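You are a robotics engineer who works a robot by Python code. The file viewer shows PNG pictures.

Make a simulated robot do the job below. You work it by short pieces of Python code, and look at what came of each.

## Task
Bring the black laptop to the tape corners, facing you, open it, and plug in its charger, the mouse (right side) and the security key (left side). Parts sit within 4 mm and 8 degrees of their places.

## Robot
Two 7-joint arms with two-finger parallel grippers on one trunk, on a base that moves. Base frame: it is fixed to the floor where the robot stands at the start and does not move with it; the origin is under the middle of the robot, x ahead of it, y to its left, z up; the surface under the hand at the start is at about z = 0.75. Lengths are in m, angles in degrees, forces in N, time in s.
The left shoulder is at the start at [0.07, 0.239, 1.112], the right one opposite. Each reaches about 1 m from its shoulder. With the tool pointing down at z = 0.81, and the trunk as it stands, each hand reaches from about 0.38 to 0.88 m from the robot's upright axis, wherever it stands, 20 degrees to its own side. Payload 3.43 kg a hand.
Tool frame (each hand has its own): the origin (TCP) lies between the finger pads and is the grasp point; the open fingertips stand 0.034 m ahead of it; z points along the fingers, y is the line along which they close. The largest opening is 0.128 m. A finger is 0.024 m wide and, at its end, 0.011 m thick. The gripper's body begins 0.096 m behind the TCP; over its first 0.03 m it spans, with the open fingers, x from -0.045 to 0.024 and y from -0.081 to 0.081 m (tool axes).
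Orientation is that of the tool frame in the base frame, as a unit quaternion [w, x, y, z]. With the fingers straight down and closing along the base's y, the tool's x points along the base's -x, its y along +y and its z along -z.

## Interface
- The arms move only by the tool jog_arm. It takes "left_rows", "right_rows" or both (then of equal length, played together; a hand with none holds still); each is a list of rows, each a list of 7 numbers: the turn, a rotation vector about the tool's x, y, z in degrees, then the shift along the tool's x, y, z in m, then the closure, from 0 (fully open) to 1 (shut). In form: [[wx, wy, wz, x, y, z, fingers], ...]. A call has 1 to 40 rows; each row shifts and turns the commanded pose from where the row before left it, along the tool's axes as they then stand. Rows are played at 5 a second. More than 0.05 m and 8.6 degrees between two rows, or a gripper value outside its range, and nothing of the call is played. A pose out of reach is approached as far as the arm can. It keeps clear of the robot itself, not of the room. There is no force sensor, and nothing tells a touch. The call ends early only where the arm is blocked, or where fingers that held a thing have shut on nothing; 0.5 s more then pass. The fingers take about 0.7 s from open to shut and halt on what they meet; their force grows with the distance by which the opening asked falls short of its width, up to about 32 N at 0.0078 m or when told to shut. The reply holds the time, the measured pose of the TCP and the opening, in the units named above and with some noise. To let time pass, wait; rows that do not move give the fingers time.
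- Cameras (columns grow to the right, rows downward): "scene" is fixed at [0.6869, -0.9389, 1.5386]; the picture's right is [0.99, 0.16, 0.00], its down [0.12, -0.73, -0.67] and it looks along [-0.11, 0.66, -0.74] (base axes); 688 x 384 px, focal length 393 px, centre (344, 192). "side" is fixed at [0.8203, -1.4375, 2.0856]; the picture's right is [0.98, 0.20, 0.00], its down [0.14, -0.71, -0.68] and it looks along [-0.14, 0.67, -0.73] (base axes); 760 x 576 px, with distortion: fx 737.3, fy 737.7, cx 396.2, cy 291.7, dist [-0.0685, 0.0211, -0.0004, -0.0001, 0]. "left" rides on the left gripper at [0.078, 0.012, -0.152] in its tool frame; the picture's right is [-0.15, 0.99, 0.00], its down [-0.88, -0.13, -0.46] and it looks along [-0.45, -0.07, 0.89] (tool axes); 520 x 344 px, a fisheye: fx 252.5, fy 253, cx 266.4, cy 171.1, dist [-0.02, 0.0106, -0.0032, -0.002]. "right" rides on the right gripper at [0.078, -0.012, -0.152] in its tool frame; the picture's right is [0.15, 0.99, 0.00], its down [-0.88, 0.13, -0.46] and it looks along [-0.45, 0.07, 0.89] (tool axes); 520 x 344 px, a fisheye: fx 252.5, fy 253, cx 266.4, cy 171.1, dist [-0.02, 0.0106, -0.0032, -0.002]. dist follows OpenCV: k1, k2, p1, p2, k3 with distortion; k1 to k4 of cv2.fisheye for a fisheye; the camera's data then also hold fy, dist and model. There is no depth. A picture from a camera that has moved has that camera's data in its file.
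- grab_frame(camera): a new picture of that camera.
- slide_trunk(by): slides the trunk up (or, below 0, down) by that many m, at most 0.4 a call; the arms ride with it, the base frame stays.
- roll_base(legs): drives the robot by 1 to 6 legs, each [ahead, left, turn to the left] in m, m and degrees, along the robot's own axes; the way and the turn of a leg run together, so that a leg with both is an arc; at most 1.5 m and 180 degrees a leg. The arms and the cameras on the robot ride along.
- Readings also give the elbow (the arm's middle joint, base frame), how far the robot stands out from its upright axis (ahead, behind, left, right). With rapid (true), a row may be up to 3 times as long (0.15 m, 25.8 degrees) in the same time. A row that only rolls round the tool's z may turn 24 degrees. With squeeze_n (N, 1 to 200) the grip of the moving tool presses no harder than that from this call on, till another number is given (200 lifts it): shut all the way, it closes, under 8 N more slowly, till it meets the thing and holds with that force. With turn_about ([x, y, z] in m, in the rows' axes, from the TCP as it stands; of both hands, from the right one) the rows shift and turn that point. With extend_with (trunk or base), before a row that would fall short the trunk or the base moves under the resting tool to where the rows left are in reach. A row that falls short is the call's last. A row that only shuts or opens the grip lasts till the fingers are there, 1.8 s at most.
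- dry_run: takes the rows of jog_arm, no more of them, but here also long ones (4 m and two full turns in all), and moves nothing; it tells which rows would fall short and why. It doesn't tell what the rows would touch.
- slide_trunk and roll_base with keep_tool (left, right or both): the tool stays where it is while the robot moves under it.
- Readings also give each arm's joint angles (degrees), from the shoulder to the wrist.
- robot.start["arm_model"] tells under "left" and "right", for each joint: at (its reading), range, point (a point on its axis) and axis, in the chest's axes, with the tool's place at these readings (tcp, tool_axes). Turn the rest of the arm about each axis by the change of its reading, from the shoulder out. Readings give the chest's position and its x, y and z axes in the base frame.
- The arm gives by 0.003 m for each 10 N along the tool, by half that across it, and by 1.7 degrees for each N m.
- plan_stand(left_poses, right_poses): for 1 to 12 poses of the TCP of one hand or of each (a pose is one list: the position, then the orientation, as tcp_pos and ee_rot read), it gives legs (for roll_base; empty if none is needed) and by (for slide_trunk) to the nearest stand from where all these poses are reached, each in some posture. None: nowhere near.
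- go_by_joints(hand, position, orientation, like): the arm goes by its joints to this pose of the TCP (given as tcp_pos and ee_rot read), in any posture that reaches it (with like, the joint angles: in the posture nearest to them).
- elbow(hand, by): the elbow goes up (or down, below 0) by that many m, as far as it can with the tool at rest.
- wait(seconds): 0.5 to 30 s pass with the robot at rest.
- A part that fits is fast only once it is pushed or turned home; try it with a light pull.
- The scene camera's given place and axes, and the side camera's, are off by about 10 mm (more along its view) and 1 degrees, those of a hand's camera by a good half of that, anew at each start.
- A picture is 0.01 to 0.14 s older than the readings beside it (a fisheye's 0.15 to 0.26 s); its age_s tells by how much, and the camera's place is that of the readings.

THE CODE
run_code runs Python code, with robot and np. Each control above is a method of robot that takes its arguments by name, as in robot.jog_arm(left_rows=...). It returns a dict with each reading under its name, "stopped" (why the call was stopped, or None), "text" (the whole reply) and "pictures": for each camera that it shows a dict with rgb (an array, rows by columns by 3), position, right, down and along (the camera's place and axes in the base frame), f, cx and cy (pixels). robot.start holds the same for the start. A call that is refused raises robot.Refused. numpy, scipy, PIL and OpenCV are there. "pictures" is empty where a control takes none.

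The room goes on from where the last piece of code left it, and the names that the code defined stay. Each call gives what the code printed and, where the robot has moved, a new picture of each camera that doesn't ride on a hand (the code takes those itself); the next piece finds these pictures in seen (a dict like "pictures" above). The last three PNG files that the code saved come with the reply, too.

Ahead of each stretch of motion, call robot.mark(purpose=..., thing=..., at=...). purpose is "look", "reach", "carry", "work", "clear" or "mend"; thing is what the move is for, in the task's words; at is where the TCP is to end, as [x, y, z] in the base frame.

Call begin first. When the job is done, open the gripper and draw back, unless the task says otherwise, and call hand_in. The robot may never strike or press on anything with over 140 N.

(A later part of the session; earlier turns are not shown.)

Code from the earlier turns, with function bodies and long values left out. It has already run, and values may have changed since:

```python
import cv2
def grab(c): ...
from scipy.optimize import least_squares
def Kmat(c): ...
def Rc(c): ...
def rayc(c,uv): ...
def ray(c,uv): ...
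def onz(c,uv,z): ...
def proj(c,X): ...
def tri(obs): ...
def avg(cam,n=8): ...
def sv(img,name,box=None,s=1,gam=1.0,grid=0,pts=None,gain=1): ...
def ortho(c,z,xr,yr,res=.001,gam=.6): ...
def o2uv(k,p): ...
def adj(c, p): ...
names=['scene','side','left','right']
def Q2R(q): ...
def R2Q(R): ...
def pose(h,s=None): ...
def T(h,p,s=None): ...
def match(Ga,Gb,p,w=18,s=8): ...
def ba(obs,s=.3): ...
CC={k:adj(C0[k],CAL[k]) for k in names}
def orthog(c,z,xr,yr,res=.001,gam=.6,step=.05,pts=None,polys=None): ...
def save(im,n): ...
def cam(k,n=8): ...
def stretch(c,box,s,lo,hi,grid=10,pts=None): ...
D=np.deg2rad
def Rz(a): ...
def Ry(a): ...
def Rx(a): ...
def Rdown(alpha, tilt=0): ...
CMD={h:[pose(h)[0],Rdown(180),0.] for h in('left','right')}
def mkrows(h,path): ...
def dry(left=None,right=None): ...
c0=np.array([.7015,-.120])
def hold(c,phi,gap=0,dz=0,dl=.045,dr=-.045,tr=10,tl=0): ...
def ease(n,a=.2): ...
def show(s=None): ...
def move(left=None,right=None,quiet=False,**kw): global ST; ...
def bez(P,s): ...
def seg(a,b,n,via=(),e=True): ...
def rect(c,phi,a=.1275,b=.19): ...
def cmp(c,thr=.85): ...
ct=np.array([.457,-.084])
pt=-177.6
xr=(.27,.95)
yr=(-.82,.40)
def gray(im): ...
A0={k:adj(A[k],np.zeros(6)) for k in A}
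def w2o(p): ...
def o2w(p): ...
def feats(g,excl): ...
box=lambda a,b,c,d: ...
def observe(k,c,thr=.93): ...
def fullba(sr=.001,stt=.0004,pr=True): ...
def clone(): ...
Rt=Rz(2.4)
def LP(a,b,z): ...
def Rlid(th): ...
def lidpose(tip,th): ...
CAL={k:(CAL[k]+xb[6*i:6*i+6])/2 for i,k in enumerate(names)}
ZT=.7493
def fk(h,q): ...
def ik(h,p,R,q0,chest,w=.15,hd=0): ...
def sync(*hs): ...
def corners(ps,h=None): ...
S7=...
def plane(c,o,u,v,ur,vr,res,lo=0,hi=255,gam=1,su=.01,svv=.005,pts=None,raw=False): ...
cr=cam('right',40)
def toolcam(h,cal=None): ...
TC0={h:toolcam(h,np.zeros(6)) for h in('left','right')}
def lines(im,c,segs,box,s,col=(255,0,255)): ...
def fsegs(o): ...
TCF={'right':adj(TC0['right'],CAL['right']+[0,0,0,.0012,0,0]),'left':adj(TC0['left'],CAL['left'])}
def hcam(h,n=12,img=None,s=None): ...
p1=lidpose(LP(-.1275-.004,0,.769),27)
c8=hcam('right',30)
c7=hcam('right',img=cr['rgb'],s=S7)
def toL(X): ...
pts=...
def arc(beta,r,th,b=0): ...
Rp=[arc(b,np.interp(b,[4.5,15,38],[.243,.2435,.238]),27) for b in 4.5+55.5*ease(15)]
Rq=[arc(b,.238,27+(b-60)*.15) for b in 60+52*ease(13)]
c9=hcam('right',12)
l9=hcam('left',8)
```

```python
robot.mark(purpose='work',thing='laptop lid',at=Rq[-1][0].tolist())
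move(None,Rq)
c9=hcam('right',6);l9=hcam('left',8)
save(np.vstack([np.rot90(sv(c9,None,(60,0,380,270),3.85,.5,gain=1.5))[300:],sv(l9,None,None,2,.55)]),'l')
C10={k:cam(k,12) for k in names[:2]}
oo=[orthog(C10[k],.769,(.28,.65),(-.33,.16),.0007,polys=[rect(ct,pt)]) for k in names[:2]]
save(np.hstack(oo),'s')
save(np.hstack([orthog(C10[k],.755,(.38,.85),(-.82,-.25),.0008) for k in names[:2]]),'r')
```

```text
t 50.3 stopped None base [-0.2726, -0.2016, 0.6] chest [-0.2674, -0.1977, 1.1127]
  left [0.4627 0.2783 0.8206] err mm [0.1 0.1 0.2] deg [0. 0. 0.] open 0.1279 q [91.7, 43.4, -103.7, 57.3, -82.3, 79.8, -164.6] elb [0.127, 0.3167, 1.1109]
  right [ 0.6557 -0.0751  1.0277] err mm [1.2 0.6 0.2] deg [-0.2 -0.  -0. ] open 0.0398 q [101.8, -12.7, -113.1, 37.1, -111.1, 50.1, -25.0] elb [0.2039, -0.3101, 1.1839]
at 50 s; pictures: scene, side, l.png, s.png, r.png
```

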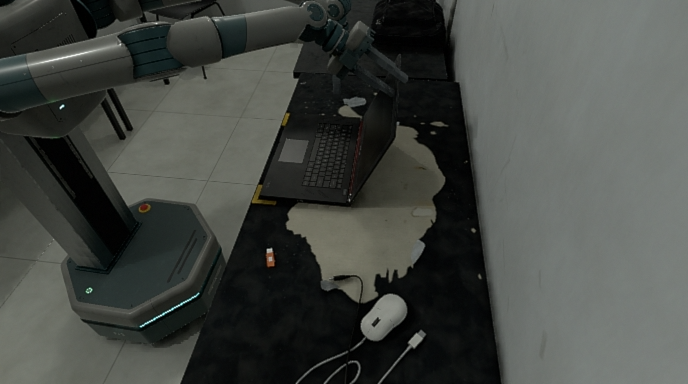

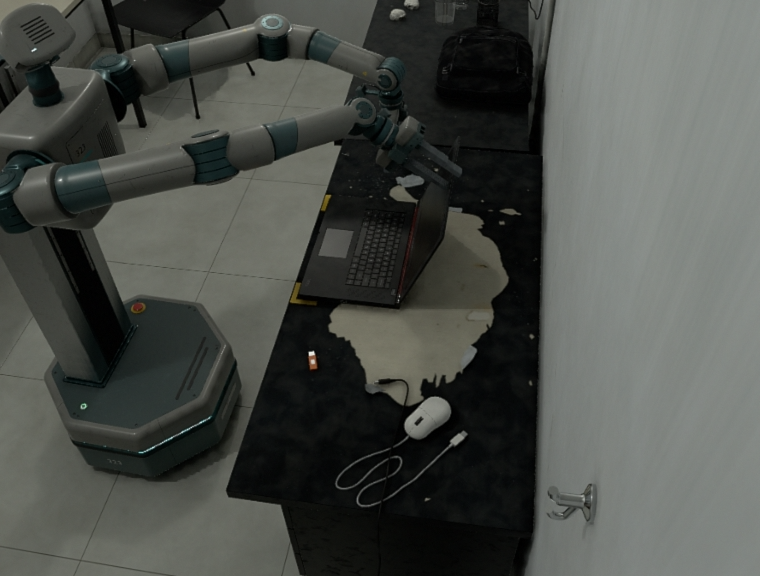

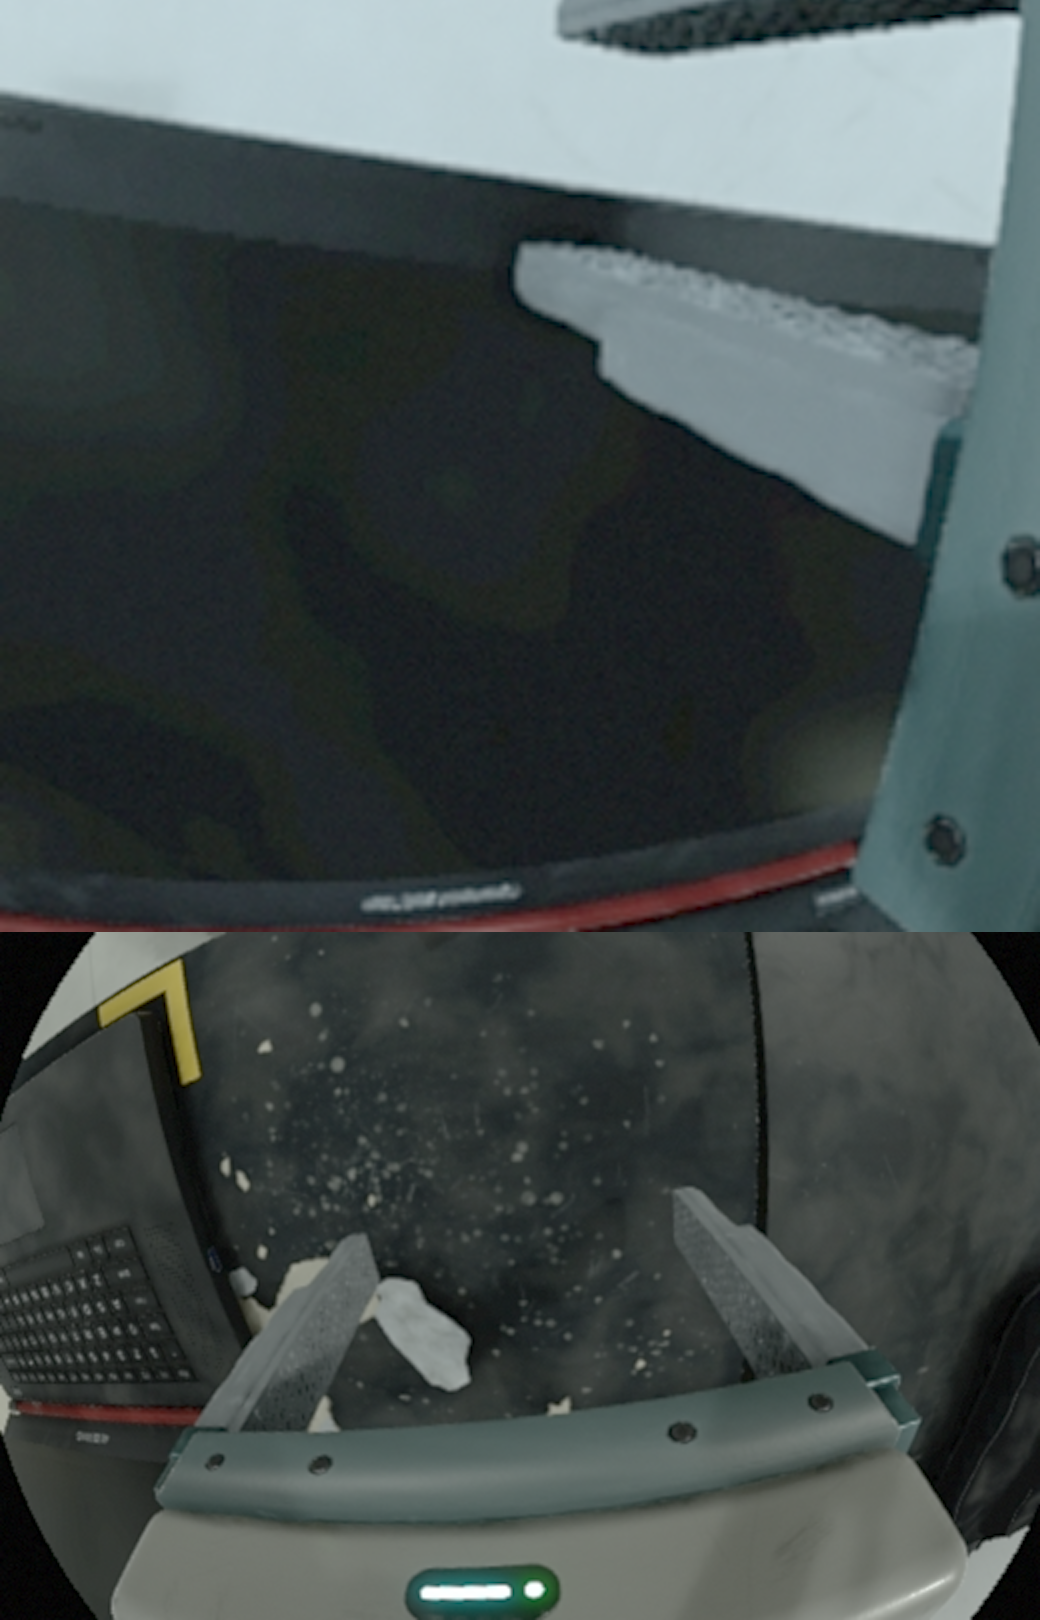

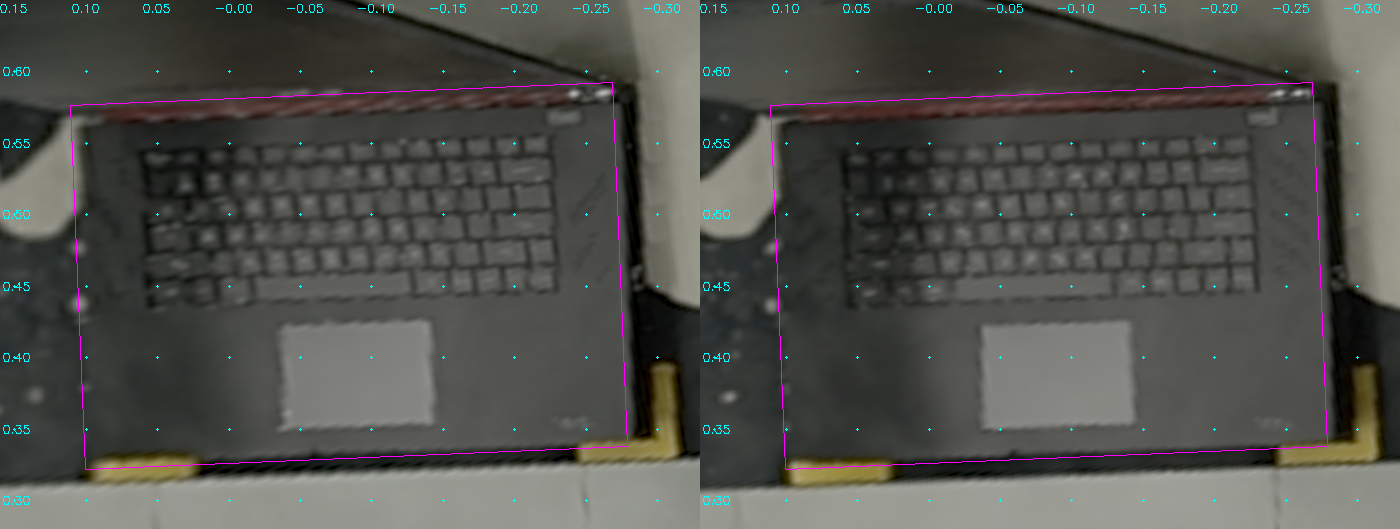

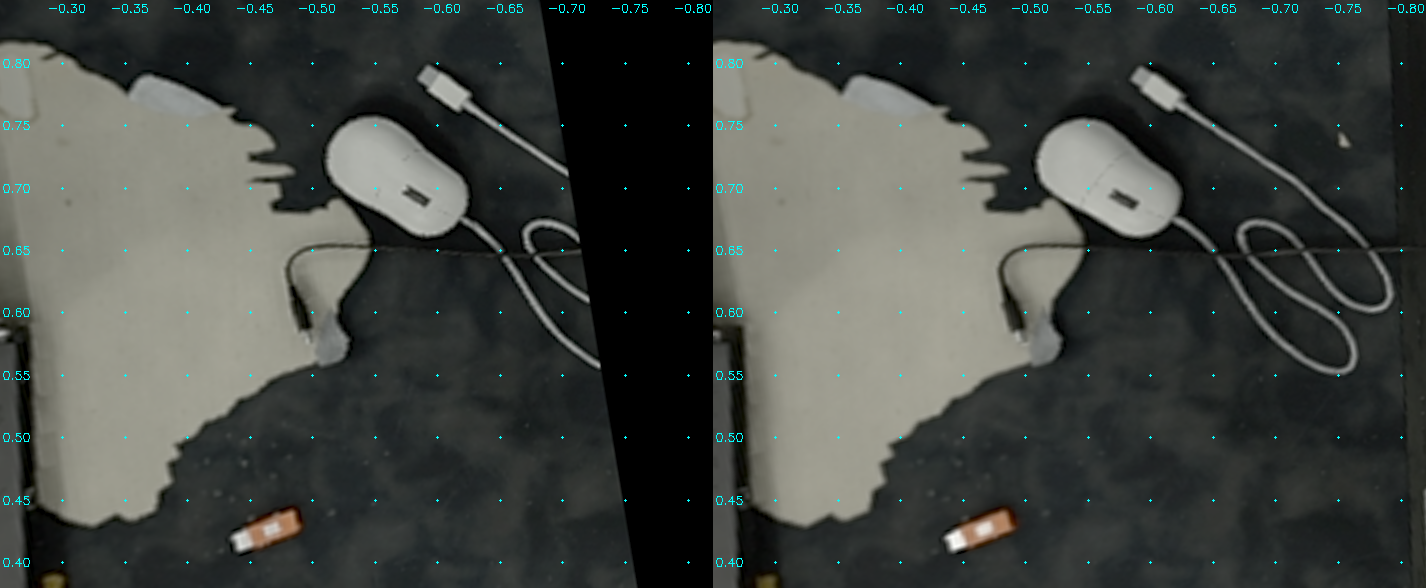

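```python
TL=17
def grip(P,az,tilt=TL,op=.04,back=0):
    # P: place of the fingertips' lowest edge (tool x=+.012); az: where the plug points
    R=Rdown(az+180,-tilt);return (np.array(P)-R@np.array([.012,0,.034]),R,1-op/.128)
PR={'chg':grip([.607,-.489,.752],194),'jack':grip(LP(.085,-.215,.757),92.4),'mouse':grip([.773,-.62,.752],57),'usb':grip(LP(-.01,-.215,.757),92.4),'usbpre':grip(LP(-.01,-.28,.77),92.4)}
PL={'key':grip([.432,-.482,.752],107),'port':grip(LP(0,.225,.757),-87.6),'brace':(LP(.04,.268,.79),Rdown(-177.6),0)}
for ch in([.01,-.2,1.112],[.01,-.15,1.112],[.03,-.12,1.112],[.0,-.17,1.112]):
    print(ch);ch=np.array(ch)
    for h,PP in(('right',PR),('left',PL)):
        for n,p in PP.items():
            q,e=min([ik(h,p[0],p[1],np.array([80,35,-90,90,-95,85,s]),ch) for s in(-120,0,120)],key=lambda t:t[1]);print('  ',n,np.round(q),round(e,2),np.round(fk(h,q)[2][3]+ch,2))
```

```text
[0.01, -0.2, 1.112]
   chg [  91.   39. -107.   86.  -79.   88.   31.] 0.0 [ 0.43 -0.69  1.11]
   jack [ 72.  38. -81. 111. -98.  77. 159.] 0.02 [ 0.42 -0.67  1.01]
   mouse [ 80.  44. -88.  55. -80.  71. 132.] 0.0 [ 0.4  -0.71  1.06]
   usb [  58.   39.  -68.  128. -105.   88.  170.] 0.03 [ 0.38 -0.69  0.94]
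   usbpre [ 66.  51. -75. 130. -99.  80. 164.] 0.02 [ 0.35 -0.75  1.  ]
   key [ 76. -23. -90.  72. -98. 101.  22.] 7.68 [ 0.45 -0.16  1.02]
   port [ 67.  75. -80. 126. -91.  70. 141.] 0.01 [0.21 0.45 1.06]
   brace [  82.   69.  -95.  121.  -99.   81. -125.] 0.0 [0.26 0.43 1.08]
[0.01, -0.15, 1.112]
   chg [  91.   44. -107.   85.  -80.   89.   26.] 0.0 [ 0.41 -0.66  1.11]
   jack [ 75.  44. -85. 112. -95.  74. 154.] 0.01 [ 0.4  -0.66  1.03]
   mouse [ 80.  44. -87.  48. -79.  73. 123.] 0.0 [ 0.4  -0.66  1.06]
   usb [  61.   48.  -71.  129. -102.   83.  165.] 0.02 [ 0.35 -0.68  0.97]
   usbpre [ 70.  59. -80. 129. -96.  75. 156.] 0.02 [ 0.31 -0.74  1.03]
   key [ 76. -23. -90.  72. -98.  95.  23.] 14.98 [ 0.45 -0.11  1.02]
   port [ 66.  69. -79. 129. -95.  72. 150.] 0.02 [0.25 0.48 1.04]
   brace [  84.   63.  -97.  123.  -99.   81. -117.] 0.0 [0.3  0.46 1.08]
[0.03, -0.12, 1.112]
   chg [  91.   48. -107.   89.  -82.   89.   25.] 0.0 [ 0.4  -0.66  1.11]
   jack [ 74.  49. -84. 116. -95.  74. 153.] 0.01 [ 0.39 -0.66  1.03]
   mouse [ 79.  48. -86.  50. -78.  73. 122.] 0.0 [ 0.4  -0.65  1.06]
   usb [  60.   53.  -71.  133. -102.   81.  163.] 0.03 [ 0.34 -0.68  0.98]
   usbpre [ 69.  64. -80. 132. -95.  74. 153.] 0.02 [ 0.3  -0.73  1.04]
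   key [ 76. -23. -90.  74. -98.  92.  25.] 19.37 [ 0.47 -0.08  1.02]
   port [ 60.  66. -72. 134. -98.  75. 157.] 0.02 [0.28 0.5  1.02]
   brace [  84.   61.  -98.  128. -101.   81. -110.] 0.01 [0.33 0.48 1.08]
[0.0, -0.17, 1.112]
   chg [  91.   41. -108.   83.  -79.   88.   27.] 0.0 [ 0.41 -0.66  1.11]
   jack [ 75.  41. -85. 110. -95.  74. 155.] 0.01 [ 0.4  -0.66  1.03]
   mouse [ 80.  42. -87.  47. -79.  73. 125.] 0.0 [ 0.4  -0.67  1.06]
   usb [  61.   44.  -71.  127. -103.   84.  166.] 0.02 [ 0.36 -0.69  0.97]
   usbpre [ 70.  55. -80. 128. -96.  76. 158.] 0.02 [ 0.32 -0.74  1.03]
   key [ 76. -23. -90.  70. -98.  97.  21.] 12.1 [ 0.44 -0.13  1.02]
   port [ 68.  71. -81. 126. -93.  71. 146.] 0.01 [0.23 0.47 1.05]
   brace [  83.   65.  -96.  121.  -99.   81. -121.] 0.0 [0.28 0.44 1.08]
at 50 s; pictures: none, as the robot has not moved
```

```python
for ch,hd in(([.03,-.23,1.112],-10),([.03,-.26,1.112],-10),([.02,-.27,1.112],-5),([.04,-.24,1.112],-15)):
    print(ch,hd);ch=np.array(ch)
    for h,PP in(('right',PR),('left',PL)):
        for n,p in PP.items():
            q,e=min([ik(h,p[0],p[1],np.array([80,35,-90,90,-95,85,s]),ch,hd=hd) for s in(-120,0,120)],key=lambda t:t[1]);print('  ',n,np.round(q),round(e,2),np.round(Rz(hd)@fk(h,q)[2][3]+ch,2))
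print('cabinet',onz(c7,[(84,207),(178,146)],0), onz(CC['side'],[(281,505)],.62))
```

```text
[0.03, -0.23, 1.112] -10
   chg [  91.   23. -108.   81.  -77.   87.   31.] 0.0 [ 0.43 -0.69  1.11]
   jack [ 74.  22. -84. 105. -98.  78. 159.] 0.01 [ 0.42 -0.67  1.01]
   mouse [ 81.  29. -89.  52. -81.  71. 133.] 0.0 [ 0.4  -0.72  1.06]
   usb [  62.   25.  -74.  123. -106.   89.  170.] 0.03 [ 0.38 -0.69  0.94]
   usbpre [  69.   35.  -79.  125. -100.   82.  165.] 0.02 [ 0.36 -0.75  0.99]
   key [  87.  -16. -103.   79.  -81.   92.   31.] 0.02 [ 0.51 -0.22  1.09]
   port [ 55.  96. -76. 131. -88.  60. 134.] 0.01 [0.2  0.42 1.13]
   brace [  61.   89.  -76.  127. -100.   78. -129.] 0.01 [0.25 0.41 1.1 ]
[0.03, -0.26, 1.112] -10
   chg [  91.   21. -108.   81.  -76.   87.   34.] 0.0 [ 0.44 -0.7   1.11]
   jack [  73.   18.  -82.  104. -100.   80.  161.] 0.02 [ 0.43 -0.68  0.99]
   mouse [ 82.  28. -89.  55. -82.  70. 137.] 0.01 [ 0.41 -0.74  1.06]
   usb [  61.   20.  -73.  121. -108.   92.  172.] 0.03 [ 0.39 -0.68  0.92]
   usbpre [  67.   30.  -77.  124. -102.   85.  168.] 0.02 [ 0.38 -0.75  0.97]
   key [  89.  -12. -105.   85.  -80.   90.   34.] 0.01 [ 0.52 -0.23  1.1 ]
   port [ 53.  99. -75. 128. -85.  59. 128.] 0.01 [0.19 0.39 1.14]
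   brace [  55.   92.  -71.  125.  -98.   76. -134.] 0.0 [0.23 0.39 1.11]
[0.02, -0.27, 1.112] -5
   chg [  91.   26. -108.   84.  -77.   86.   36.] 0.0 [ 0.45 -0.71  1.11]
   jack [  70.   22.  -79.  106. -102.   82.  163.] 0.02 [ 0.44 -0.68  0.98]
   mouse [ 81.  35. -89.  60. -83.  69. 140.] 0.01 [ 0.41 -0.76  1.06]
   usb [  55.   22.  -65.  123. -111.   98.  172.] 0.03 [ 0.39 -0.67  0.89]
   usbpre [  64.   34.  -73.  126. -103.   87.  170.] 0.03 [ 0.39 -0.75  0.96]
   key [  88.  -16. -104.   82.  -82.   92.   29.] 0.02 [ 0.49 -0.22  1.09]
   port [ 58.  91. -75. 124. -85.  65. 127.] 0.01 [0.17 0.39 1.1 ]
   brace [  70.   84.  -84.  120.  -98.   80. -136.] 0.0 [0.22 0.38 1.09]
[0.04, -0.24, 1.112] -15
   chg [  91.   16. -109.   78.  -76.   87.   30.] 0.0 [ 0.43 -0.68  1.11]
   jack [ 75.  15. -86. 103. -97.  77. 158.] 0.01 [ 0.42 -0.67  1.01]
   mouse [ 82.  21. -89.  48. -82.  72. 132.] 0.0 [ 0.4  -0.71  1.06]
   usb [  64.   18.  -77.  121. -106.   89.  170.] 0.02 [ 0.38 -0.69  0.94]
   usbpre [  71.   28.  -81.  123. -100.   82.  165.] 0.02 [ 0.36 -0.75  0.99]
   key [  89.  -10. -105.   87.  -79.   88.   37.] 0.01 [ 0.54 -0.23  1.1 ]
   port [ 51. 106. -79. 133. -87.  52. 130.] 0.02 [0.21 0.4  1.17]
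   brace [  43.  101.  -66.  130.  -99.   68. -130.] 0.01 [0.25 0.39 1.16]
cabinet [[ 0.6354 -0.6473  0.    ]
 [ 1.3981 -0.6149  0.    ]] [ 0.4239 -0.7575  0.62  ]
at 50 s; pictures: none, as the robot has not moved
```

```python
OP=.036
w=(np.array([.50,-.38,.92]),Rdown(20,5),1-OP/.128)
Rp=seg(CMD['right'],w,18,via=[[.53,-.09,1.06],[.48,-.25,.98]])
r=dry(None,Rp)
if 'every row' in r['text']:
    robot.mark(purpose='clear',thing='laptop lid',at=w[0].tolist())
    move(None,Rp)
    c11=hcam('right',16)
    pg=grip([.607,-.489,.787],194,op=OP)
    robot.mark(purpose='reach',thing='charger plug',at=pg[0].tolist())
    ST=robot.roll_base(legs=[[.29,.078,0]],keep_tool='both');show();sync()
    c12=hcam('right',16)
    save(np.vstack([sv(c11,None,None,2,.55),sv(c12,None,None,2,.55)]),'l')
```

```text
every row is in reach
t 54.3 stopped None base [-0.2726, -0.2016, 0.6] chest [-0.2656, -0.1991, 1.113]
  left [0.4628 0.278  0.8204] err mm [ 0.2 -0.2  0. ] deg [0. 0. 0.] open 0.1279 q [91.6, 43.5, -103.6, 57.2, -82.2, 79.7, -164.8] elb [0.1254, 0.3188, 1.1155]
  right [ 0.5026 -0.3803  0.9207] err mm [ 2.6 -0.3  0.7] deg [-0.1  0.2  0.4] open 0.0369 q [100.3, 24.4, -103.3, 65.9, -79.6, 81.0, 20.4] elb [0.2008, -0.5835, 1.1747]
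t 60.9 stopped None base [0.0167, -0.1188, 1.2] chest [0.0179, -0.1198, 1.1142]
  left [0.4561 0.2785 0.8208] err mm [-6.5  0.3  0.4] deg [0.2 0.  0.2] open 0.1279 q [95.7, 73.0, -106.9, 126.9, -95.8, 79.7, -123.4] elb [0.2303, 0.5248, 1.1199]
  right [ 0.4999 -0.3792  0.9209] err mm [-0.1  0.8  0.9] deg [-0.2 -0.   0.2] open 0.0369 q [109.9, 56.5, -107.2, 129.9, -86.1, 79.8, 52.6] elb [0.3429, -0.693, 1.1967]
at 61 s; pictures: scene, side, l.png
```

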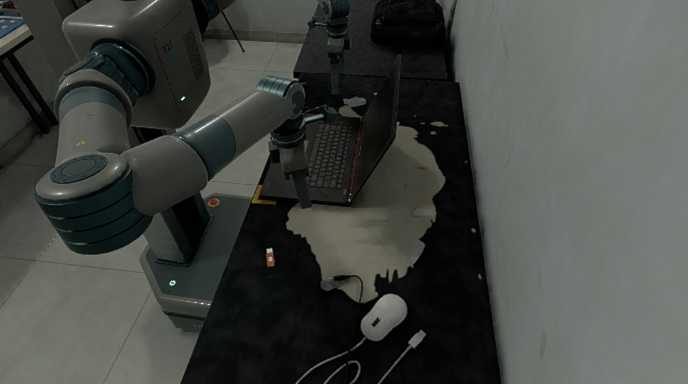

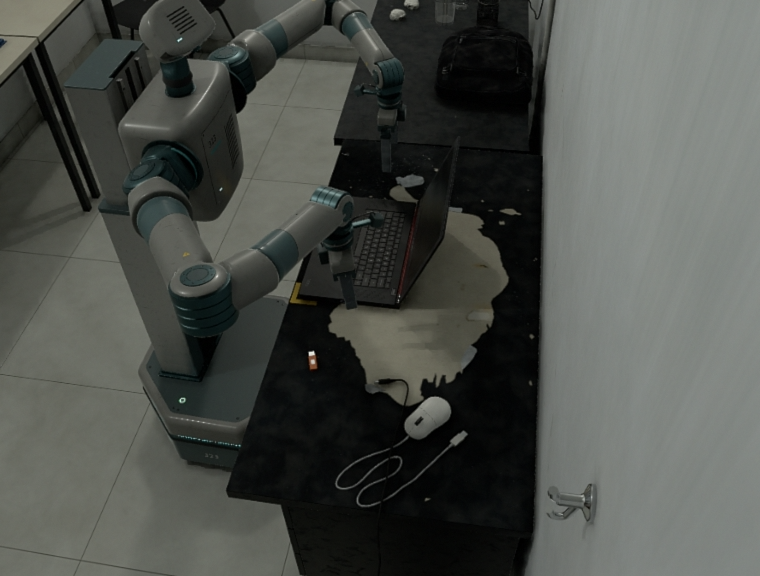

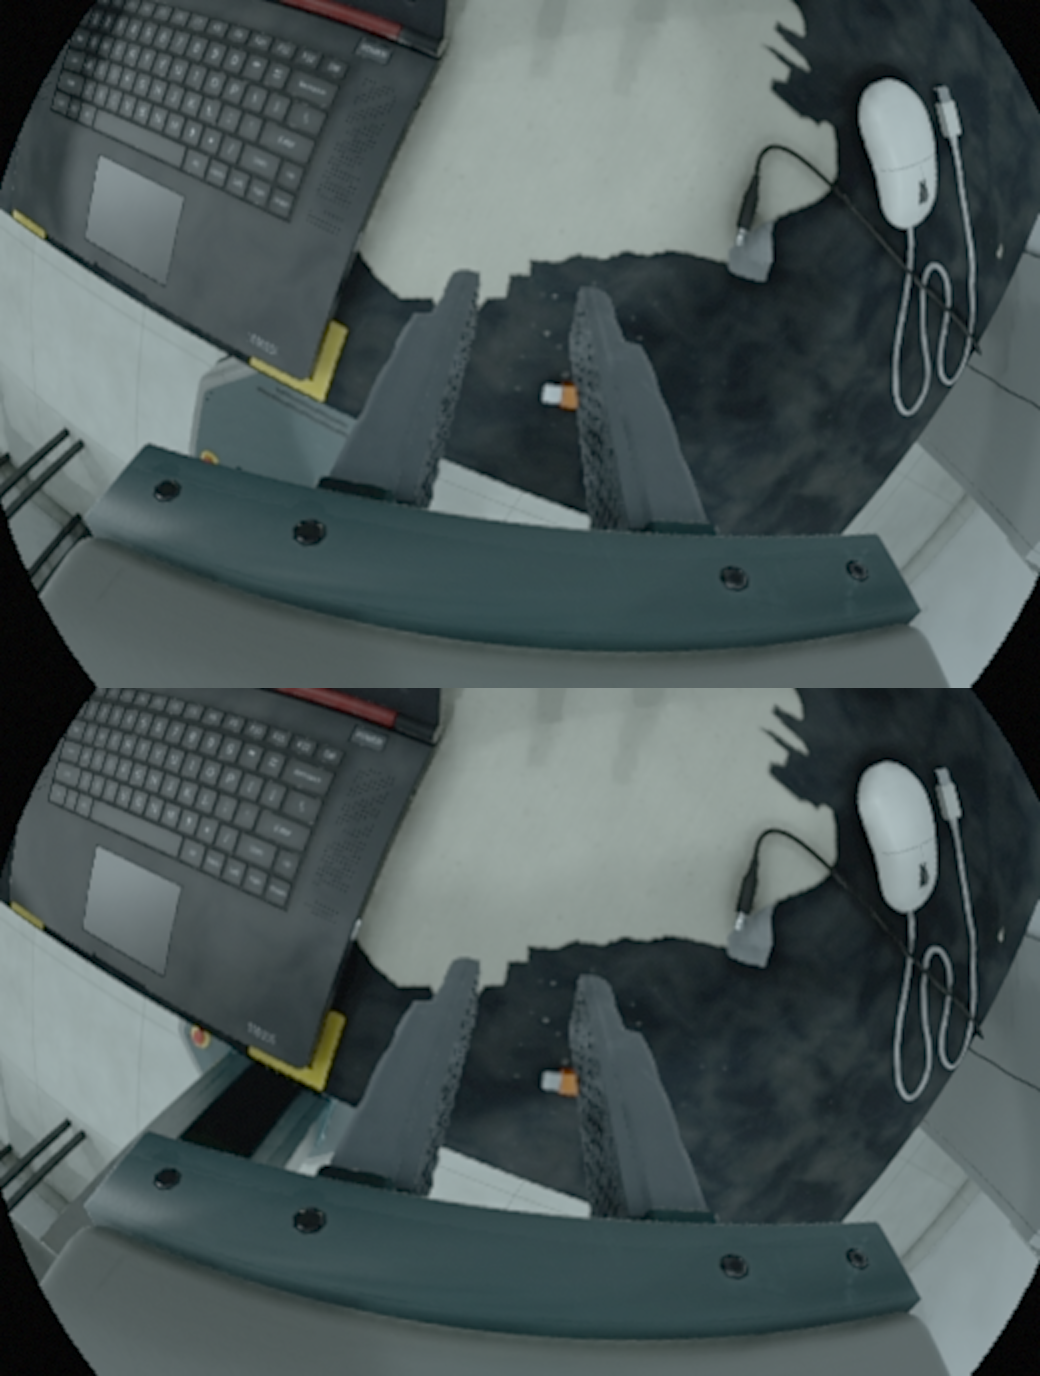

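```python
pg=grip([.611,-.488,.775],194,op=OP)
br=(LP(.04,.273,.791),Rdown(-177.6),0)
Rp=seg(CMD['right'],pg,11,via=[[.62,-.48,.89]]);Lp=seg(CMD['left'],br,11)
r=dry(Lp,Rp)
if 'every row' in r['text']:
    robot.mark(purpose='reach',thing='charger plug',at=pg[0].tolist())
    move(Lp,Rp)
    c13=hcam('right',16);l13=hcam('left',16)
    save(np.vstack([sv(c13,None,None,2,.55),sv(l13,None,None,2,.55)]),'l')
    save(np.hstack([orthog(c,.755,(.555,.665),(-.53,-.45),.0002,step=.02) for c in(c13,c12,C10['scene'])]),'s')
```

```text
every row is in reach
t 64.3 stopped None base [0.0166, -0.1189, 1.2] chest [0.0201, -0.119, 1.1146]
  left [0.488  0.1912 0.7917] err mm [2.5 0.8 0.7] deg [ 0.1  0.1 -0.2] open 0.1279 q [90.6, 59.3, -106.0, 125.3, -99.1, 77.3, -111.6] elb [0.3198, 0.4763, 1.1109]
  right [ 0.6107 -0.49    0.8101] err mm [ 1.2 -1.6 -0.9] deg [ 0.3  0.1 -0.2] open 0.0369 q [96.7, 47.7, -113.1, 87.3, -77.2, 87.5, 23.5] elb [0.4031, -0.6521, 1.1405]
at 64 s; pictures: scene, side, l.png, s.png
```

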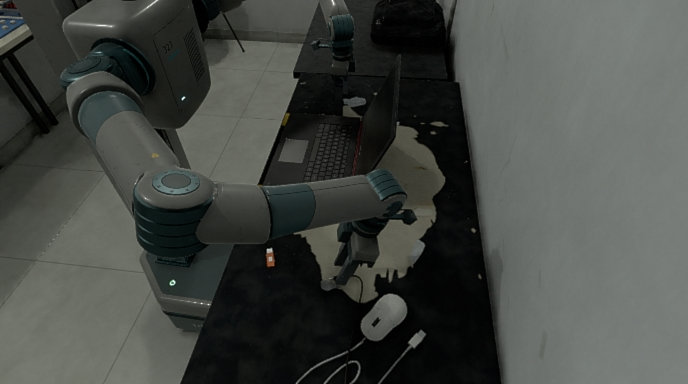

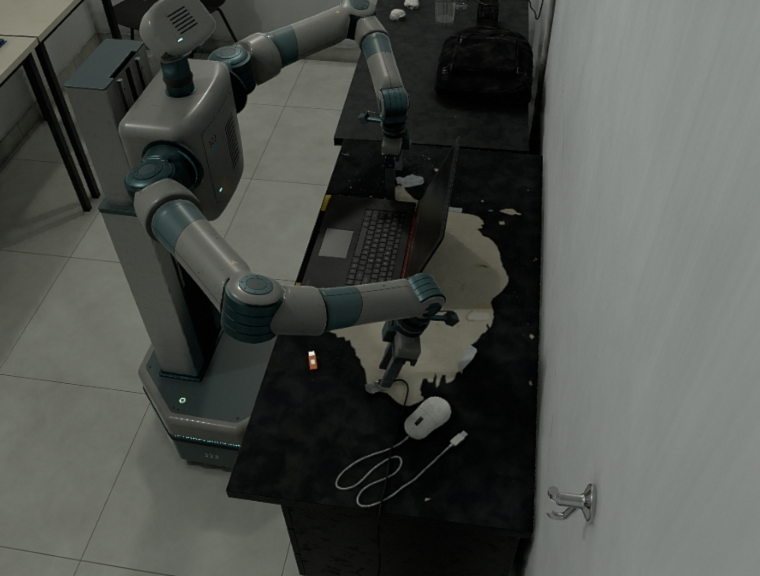

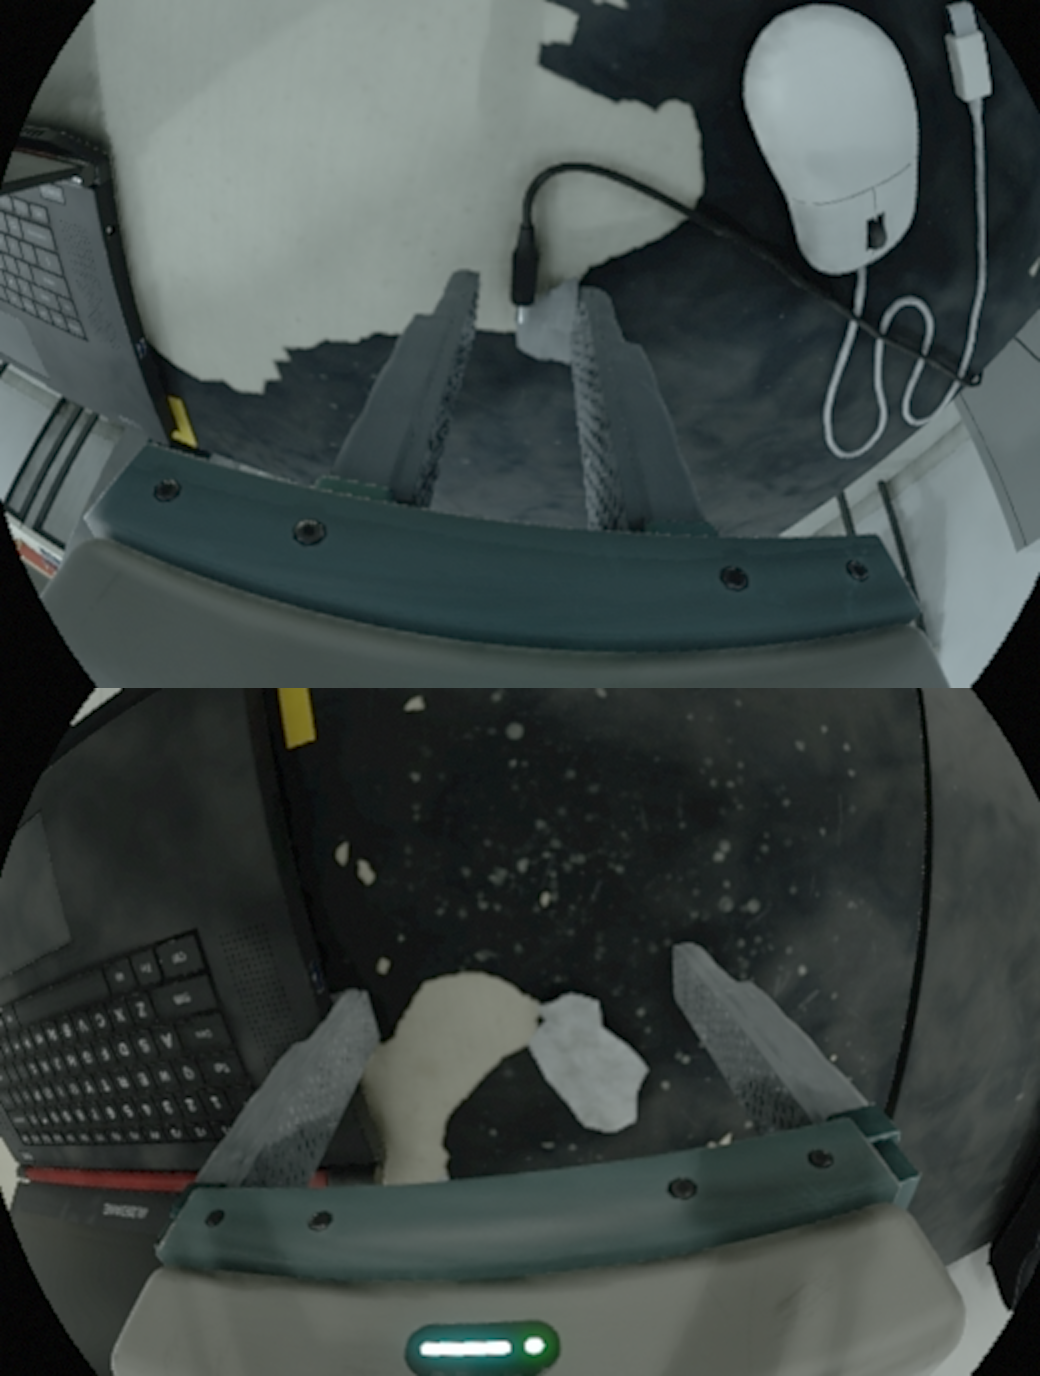

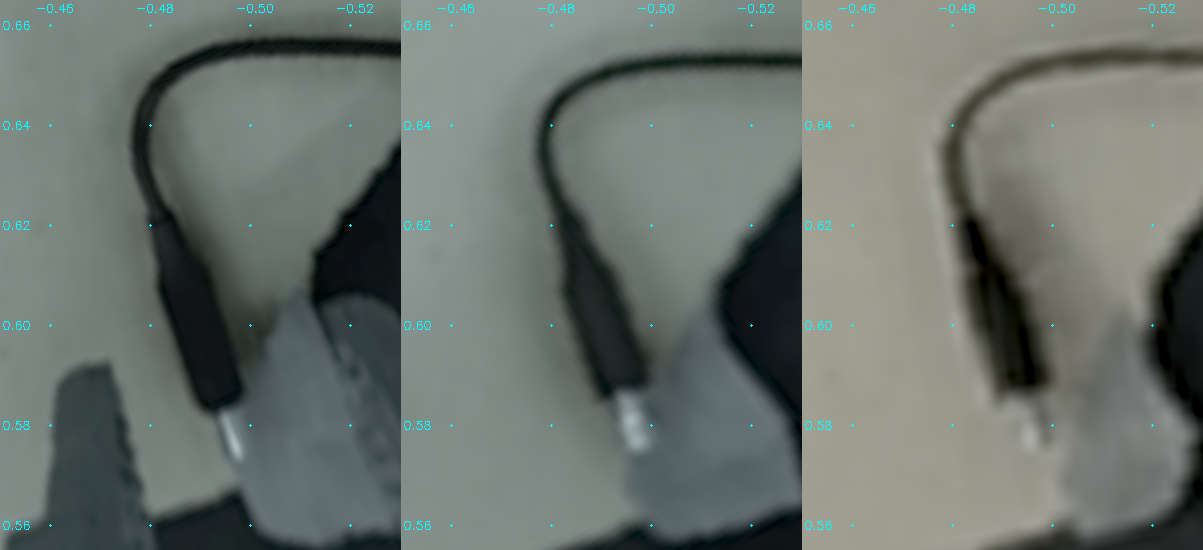

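```python
MAPC=adj(A0['side'],CAL['side']);GM0=gray(ortho(MAPC,ZT,xr,yr));GM1=gray(ortho(C10['side'],ZT,xr,yr))
FM=[(GM0,p) for p in feats(GM0,[box(.39,.47,-.52,-.42),box(.54,.83,-.82,-.53),box(.55,.67,-.6,-.465),box(.66,.77,-.6,-.50),box(.38,.48,.22,.4),rect(c0+[0,.012],13.6,.15,.225)])]
def register(c,thr=.9,pr=True):
    g=cv2.GaussianBlur(gray(ortho(c,ZT,xr,yr)),(0,0),1.1);X=[];U=[]
    for G_,p in FM:
        q,sc=match(G_,g,p,w=12,s=7)
        if q is not None and sc>thr: X.append(o2w(p));U.append(proj(c,o2w(q)))
    X=np.array(X);U=np.array(U)
    f=lambda p:np.r_[(proj(adj(c,p),X)-U).ravel()/.5,p[:3]/.005,p[3:]/.003]
    s=least_squares(f,np.zeros(6),x_scale=.003,loss='cauchy');c2=adj(c,s.x)
    p,R=c['pose'];tip=p+R@[0,0,.034];tip2=c2['position']+Rc(c2)@Rc(c).T@(tip-c['position'])
    if pr: print(len(X),'med res',np.median(np.abs(s.fun[:-6]))*.5,'tip true-read mm',np.round((tip2-tip)*1e3,1),'rot',np.round(np.rad2deg(Rc(c)@s.x[:3]),2))
    return c2
r11=register(c11);r12=register(c12);r13=register(c13);rl13=register(l13);rl9=register(l9)
save(np.vstack([plane(c,LP(0,-.192,0),Rt[:,0],[0,0,1],(-.04,.14),(.74,.78),.00015,0,80,.6) for c in(r13,r12,C10['scene'],C10['side'])]),'l')
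save(np.hstack([orthog(c,.769,(.4,.6),(.04,.16),.0003,step=.02,polys=[rect(ct,pt)],pts=[T('left',[x,-.075,.034]) for x in(-.012,.012)]) for c in(l13,rl13,rl9)]),'s')
```

```text
15 med res 0.1080684358632027 tip true-read mm [-1.4  1.   2.2] rot [0.02 0.03 0.17]
15 med res 0.11206873511997628 tip true-read mm [ 0.3 -1.7  0. ] rot [-0.01  0.16 -0.02]
10 med res 0.13719354168367204 tip true-read mm [-0.5 -2.3  0.9] rot [0.01 0.13 0.09]
7 med res 0.8317775694470981 tip true-read mm [-0.1 -0.8 -0.2] rot [-0.06 -0.04  0.15]
6 med res 0.11085477693939083 tip true-read mm [ 0.2 -0.6 -0.2] rot [-0.08  0.02  0.03]
at 64 s; pictures: l.png, s.png
```

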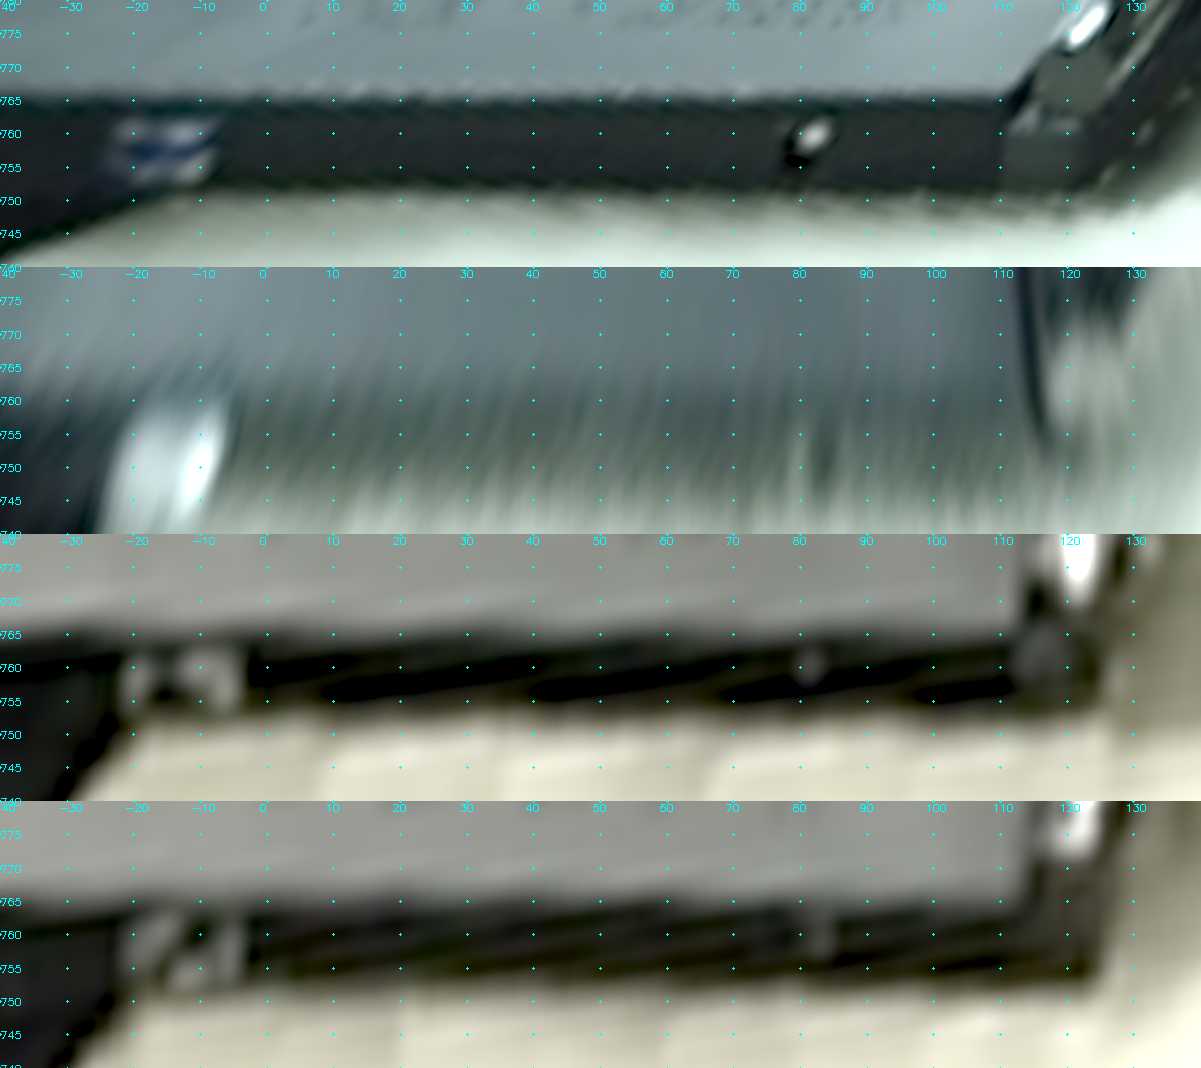

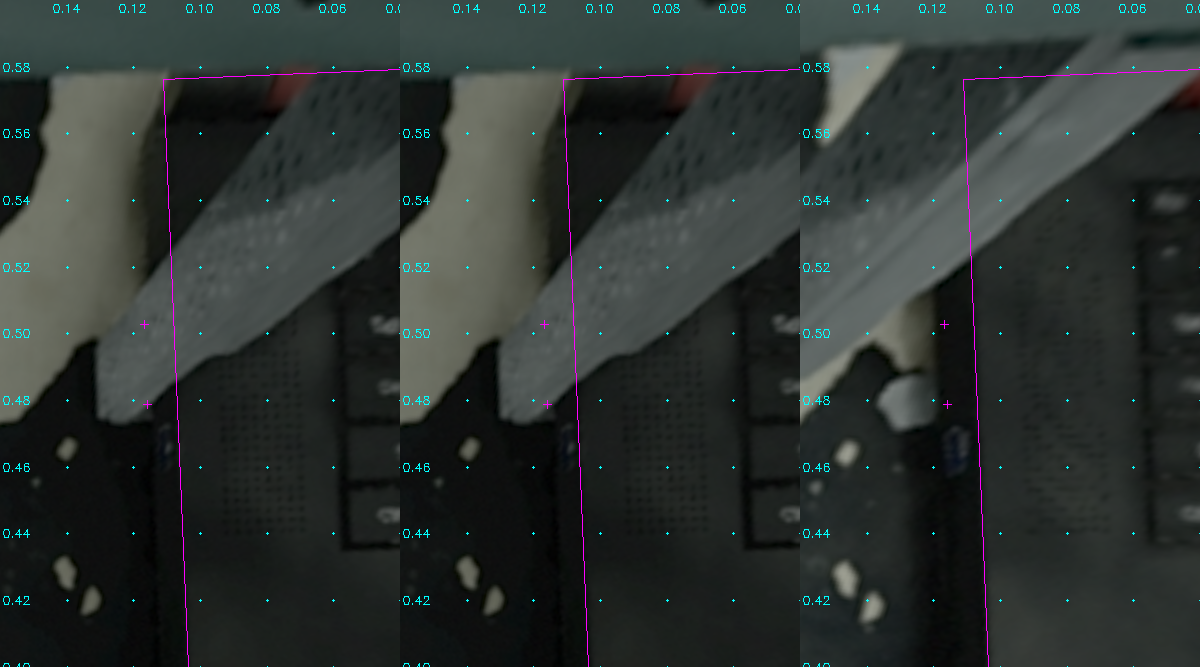

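```python
def comp(h,ps,rot=True):
    p,R=pose(h);dR=CMD[h][1]@R.T if rot else np.eye(3)
    return (np.array(ps[0])+CMD[h][0]-p,dR@ps[1],ps[2])
TL=12
az=197.5;d=Rz(az)[:,0];Pf=np.array([.5868,-.4937,0])
g0=grip(Pf-d*.0268+[0,0,.7506],az,TL,OP)
Rp=seg(CMD['right'],comp('right',g0,False),6);Rp=[(p,R,1-np.interp(i,[0,5],[OP,.022])/.128) for i,(p,R,g) in enumerate(Rp)]
Lp=seg(CMD['left'],(LP(.04,.2655,.791),Rdown(-177.6),0),6)
robot.mark(purpose='reach',thing='charger plug',at=g0[0].tolist())
move(Lp,Rp)
c14=hcam('right',16);r14=register(c14);print(T('right',[.012,0,.034]),Pf-d*.0268)
bx=(215,100,315,200)
save(np.hstack([sv(c14,None,bx,6,.6,10),orthog(c14,.754,(.555,.675),(-.53,-.45),.0002,step=.02,pts=[T('right',[x,0,.034]) for x in(-.012,.012)])[:600]]),'s')
```

```text
t 66.0 stopped None base [0.0166, -0.1189, 1.2] chest [0.0195, -0.1197, 1.1135]
  left [0.487  0.1841 0.7908] err mm [ 1.2  1.2 -0.2] deg [ 0.1  0.1 -0.2] open 0.1278 q [91.6, 58.1, -107.3, 125.6, -99.0, 76.7, -110.1] elb [0.3319, 0.4734, 1.1123]
  right [ 0.6076 -0.4843  0.7869] err mm [ 0.9  1.1 -0.4] deg [ 0.1  0.4 -0.2] open 0.0224 q [95.2, 49.8, -113.0, 92.2, -82.0, 81.9, 23.6] elb [0.3945, -0.6612, 1.1295]
11 med res 0.1334769460569305 tip true-read mm [-0.6 -3.6  2.2] rot [-0.11  0.01 -0.02]
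[ 0.6118 -0.4828  0.7511] [ 0.6124 -0.4856  0.    ]
at 66 s; pictures: scene, side, s.png
```

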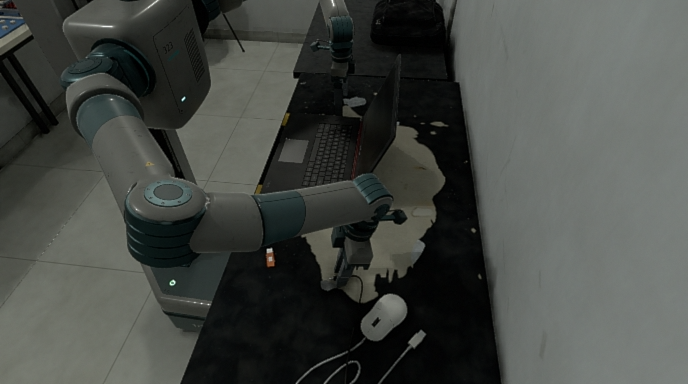

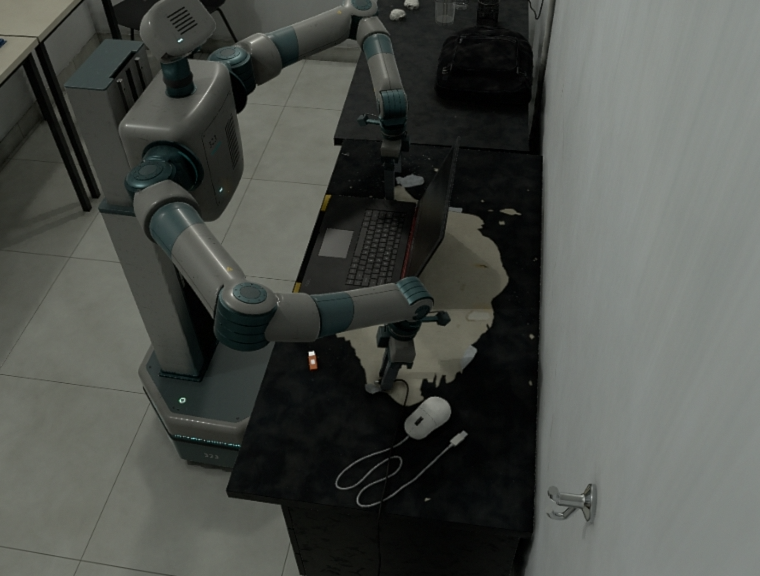

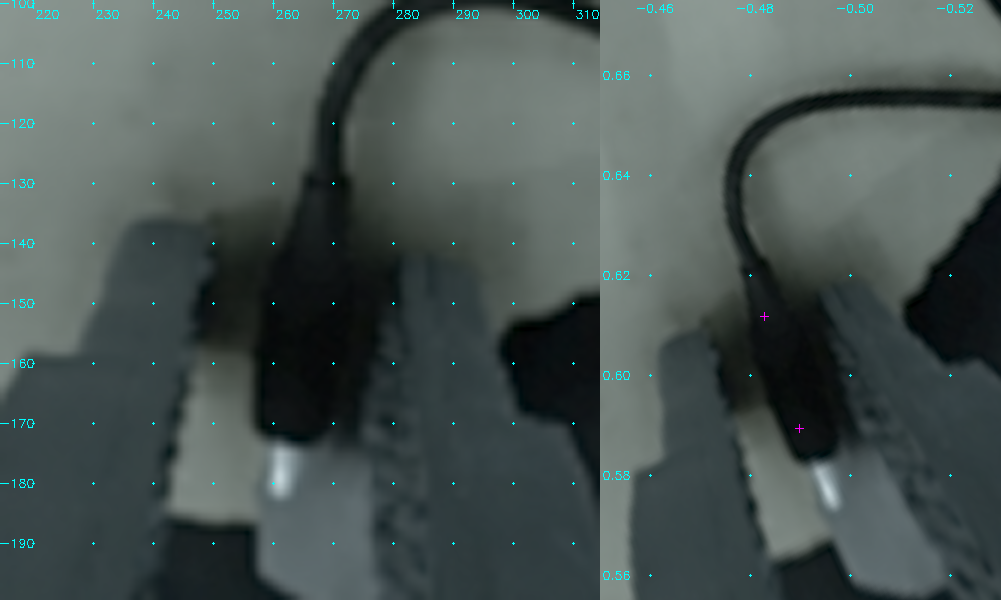

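```python
p,R,g=CMD['right'];p1=p+[0,-.001,-.0027]
move(None,[(p1,R,g),(p1,R,g)])
c15=hcam('right',8);register(c15);print(T('right',[.012,0,.034]))
move(None,[(p1,R,1),(p1,R,1)])
c15=hcam('right',16);r15=register(c15);print(T('right',[.012,0,.034]));SG1=ST
save(np.hstack([sv(c15,None,bx,6,.5,10,gain=1.5),orthog(c15,.754,(.555,.675),(-.53,-.45),.0002,step=.02,pts=[T('right',[x,0,.034]) for x in(-.012,.012)])[:600]]),'s')
save(np.hstack([sv(cam('scene'),None,(315,245,370,295),10,.55),sv(cam('side'),None,(360,350,415,400),10,.55)]),'r')
```

```text
t 66.5 stopped None base [0.0166, -0.1189, 1.2] chest [0.0194, -0.1195, 1.1135]
  left [0.487  0.184  0.7908] err mm [ 1.2  1.1 -0.2] deg [ 0.1  0.1 -0.2] open 0.1278 q [91.6, 58.0, -107.3, 125.6, -99.0, 76.8, -110.0] elb [0.3304, 0.4678, 1.1145]
  right [ 0.6077 -0.4864  0.7852] err mm [1.  0.  0.6] deg [ 0.1  0.4 -0.2] open 0.0224 q [95.1, 49.8, -113.0, 92.1, -82.1, 81.8, 23.4] elb [0.3941, -0.6599, 1.129]
10 med res 0.20203935490540914 tip true-read mm [-1.5 -0.9  1.9] rot [-0.05  0.11  0.08]
[ 0.6119 -0.4849  0.7494]
t 67.3 stopped None base [0.0166, -0.1189, 1.2] chest [0.0193, -0.1195, 1.1135]
  left [0.487  0.184  0.7908] err mm [ 1.2  1.1 -0.2] deg [ 0.1  0.1 -0.2] open 0.1278 q [91.6, 58.0, -107.3, 125.6, -99.0, 76.8, -110.1] elb [0.3304, 0.4678, 1.1145]
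  right [ 0.6078 -0.4868  0.7852] err mm [ 1.1 -0.4  0.6] deg [ 0.   0.4 -0.2] open 0.0092 q [95.1, 49.8, -113.0, 92.0, -82.1, 81.9, 23.4] elb [0.3941, -0.6599, 1.129]
12 med res 0.20057639220229362 tip true-read mm [-1.  -2.2  1.4] rot [-0.04  0.07 -0.06]
[ 0.612  -0.4854  0.7494]
at 67 s; pictures: scene, side, s.png, r.png
```

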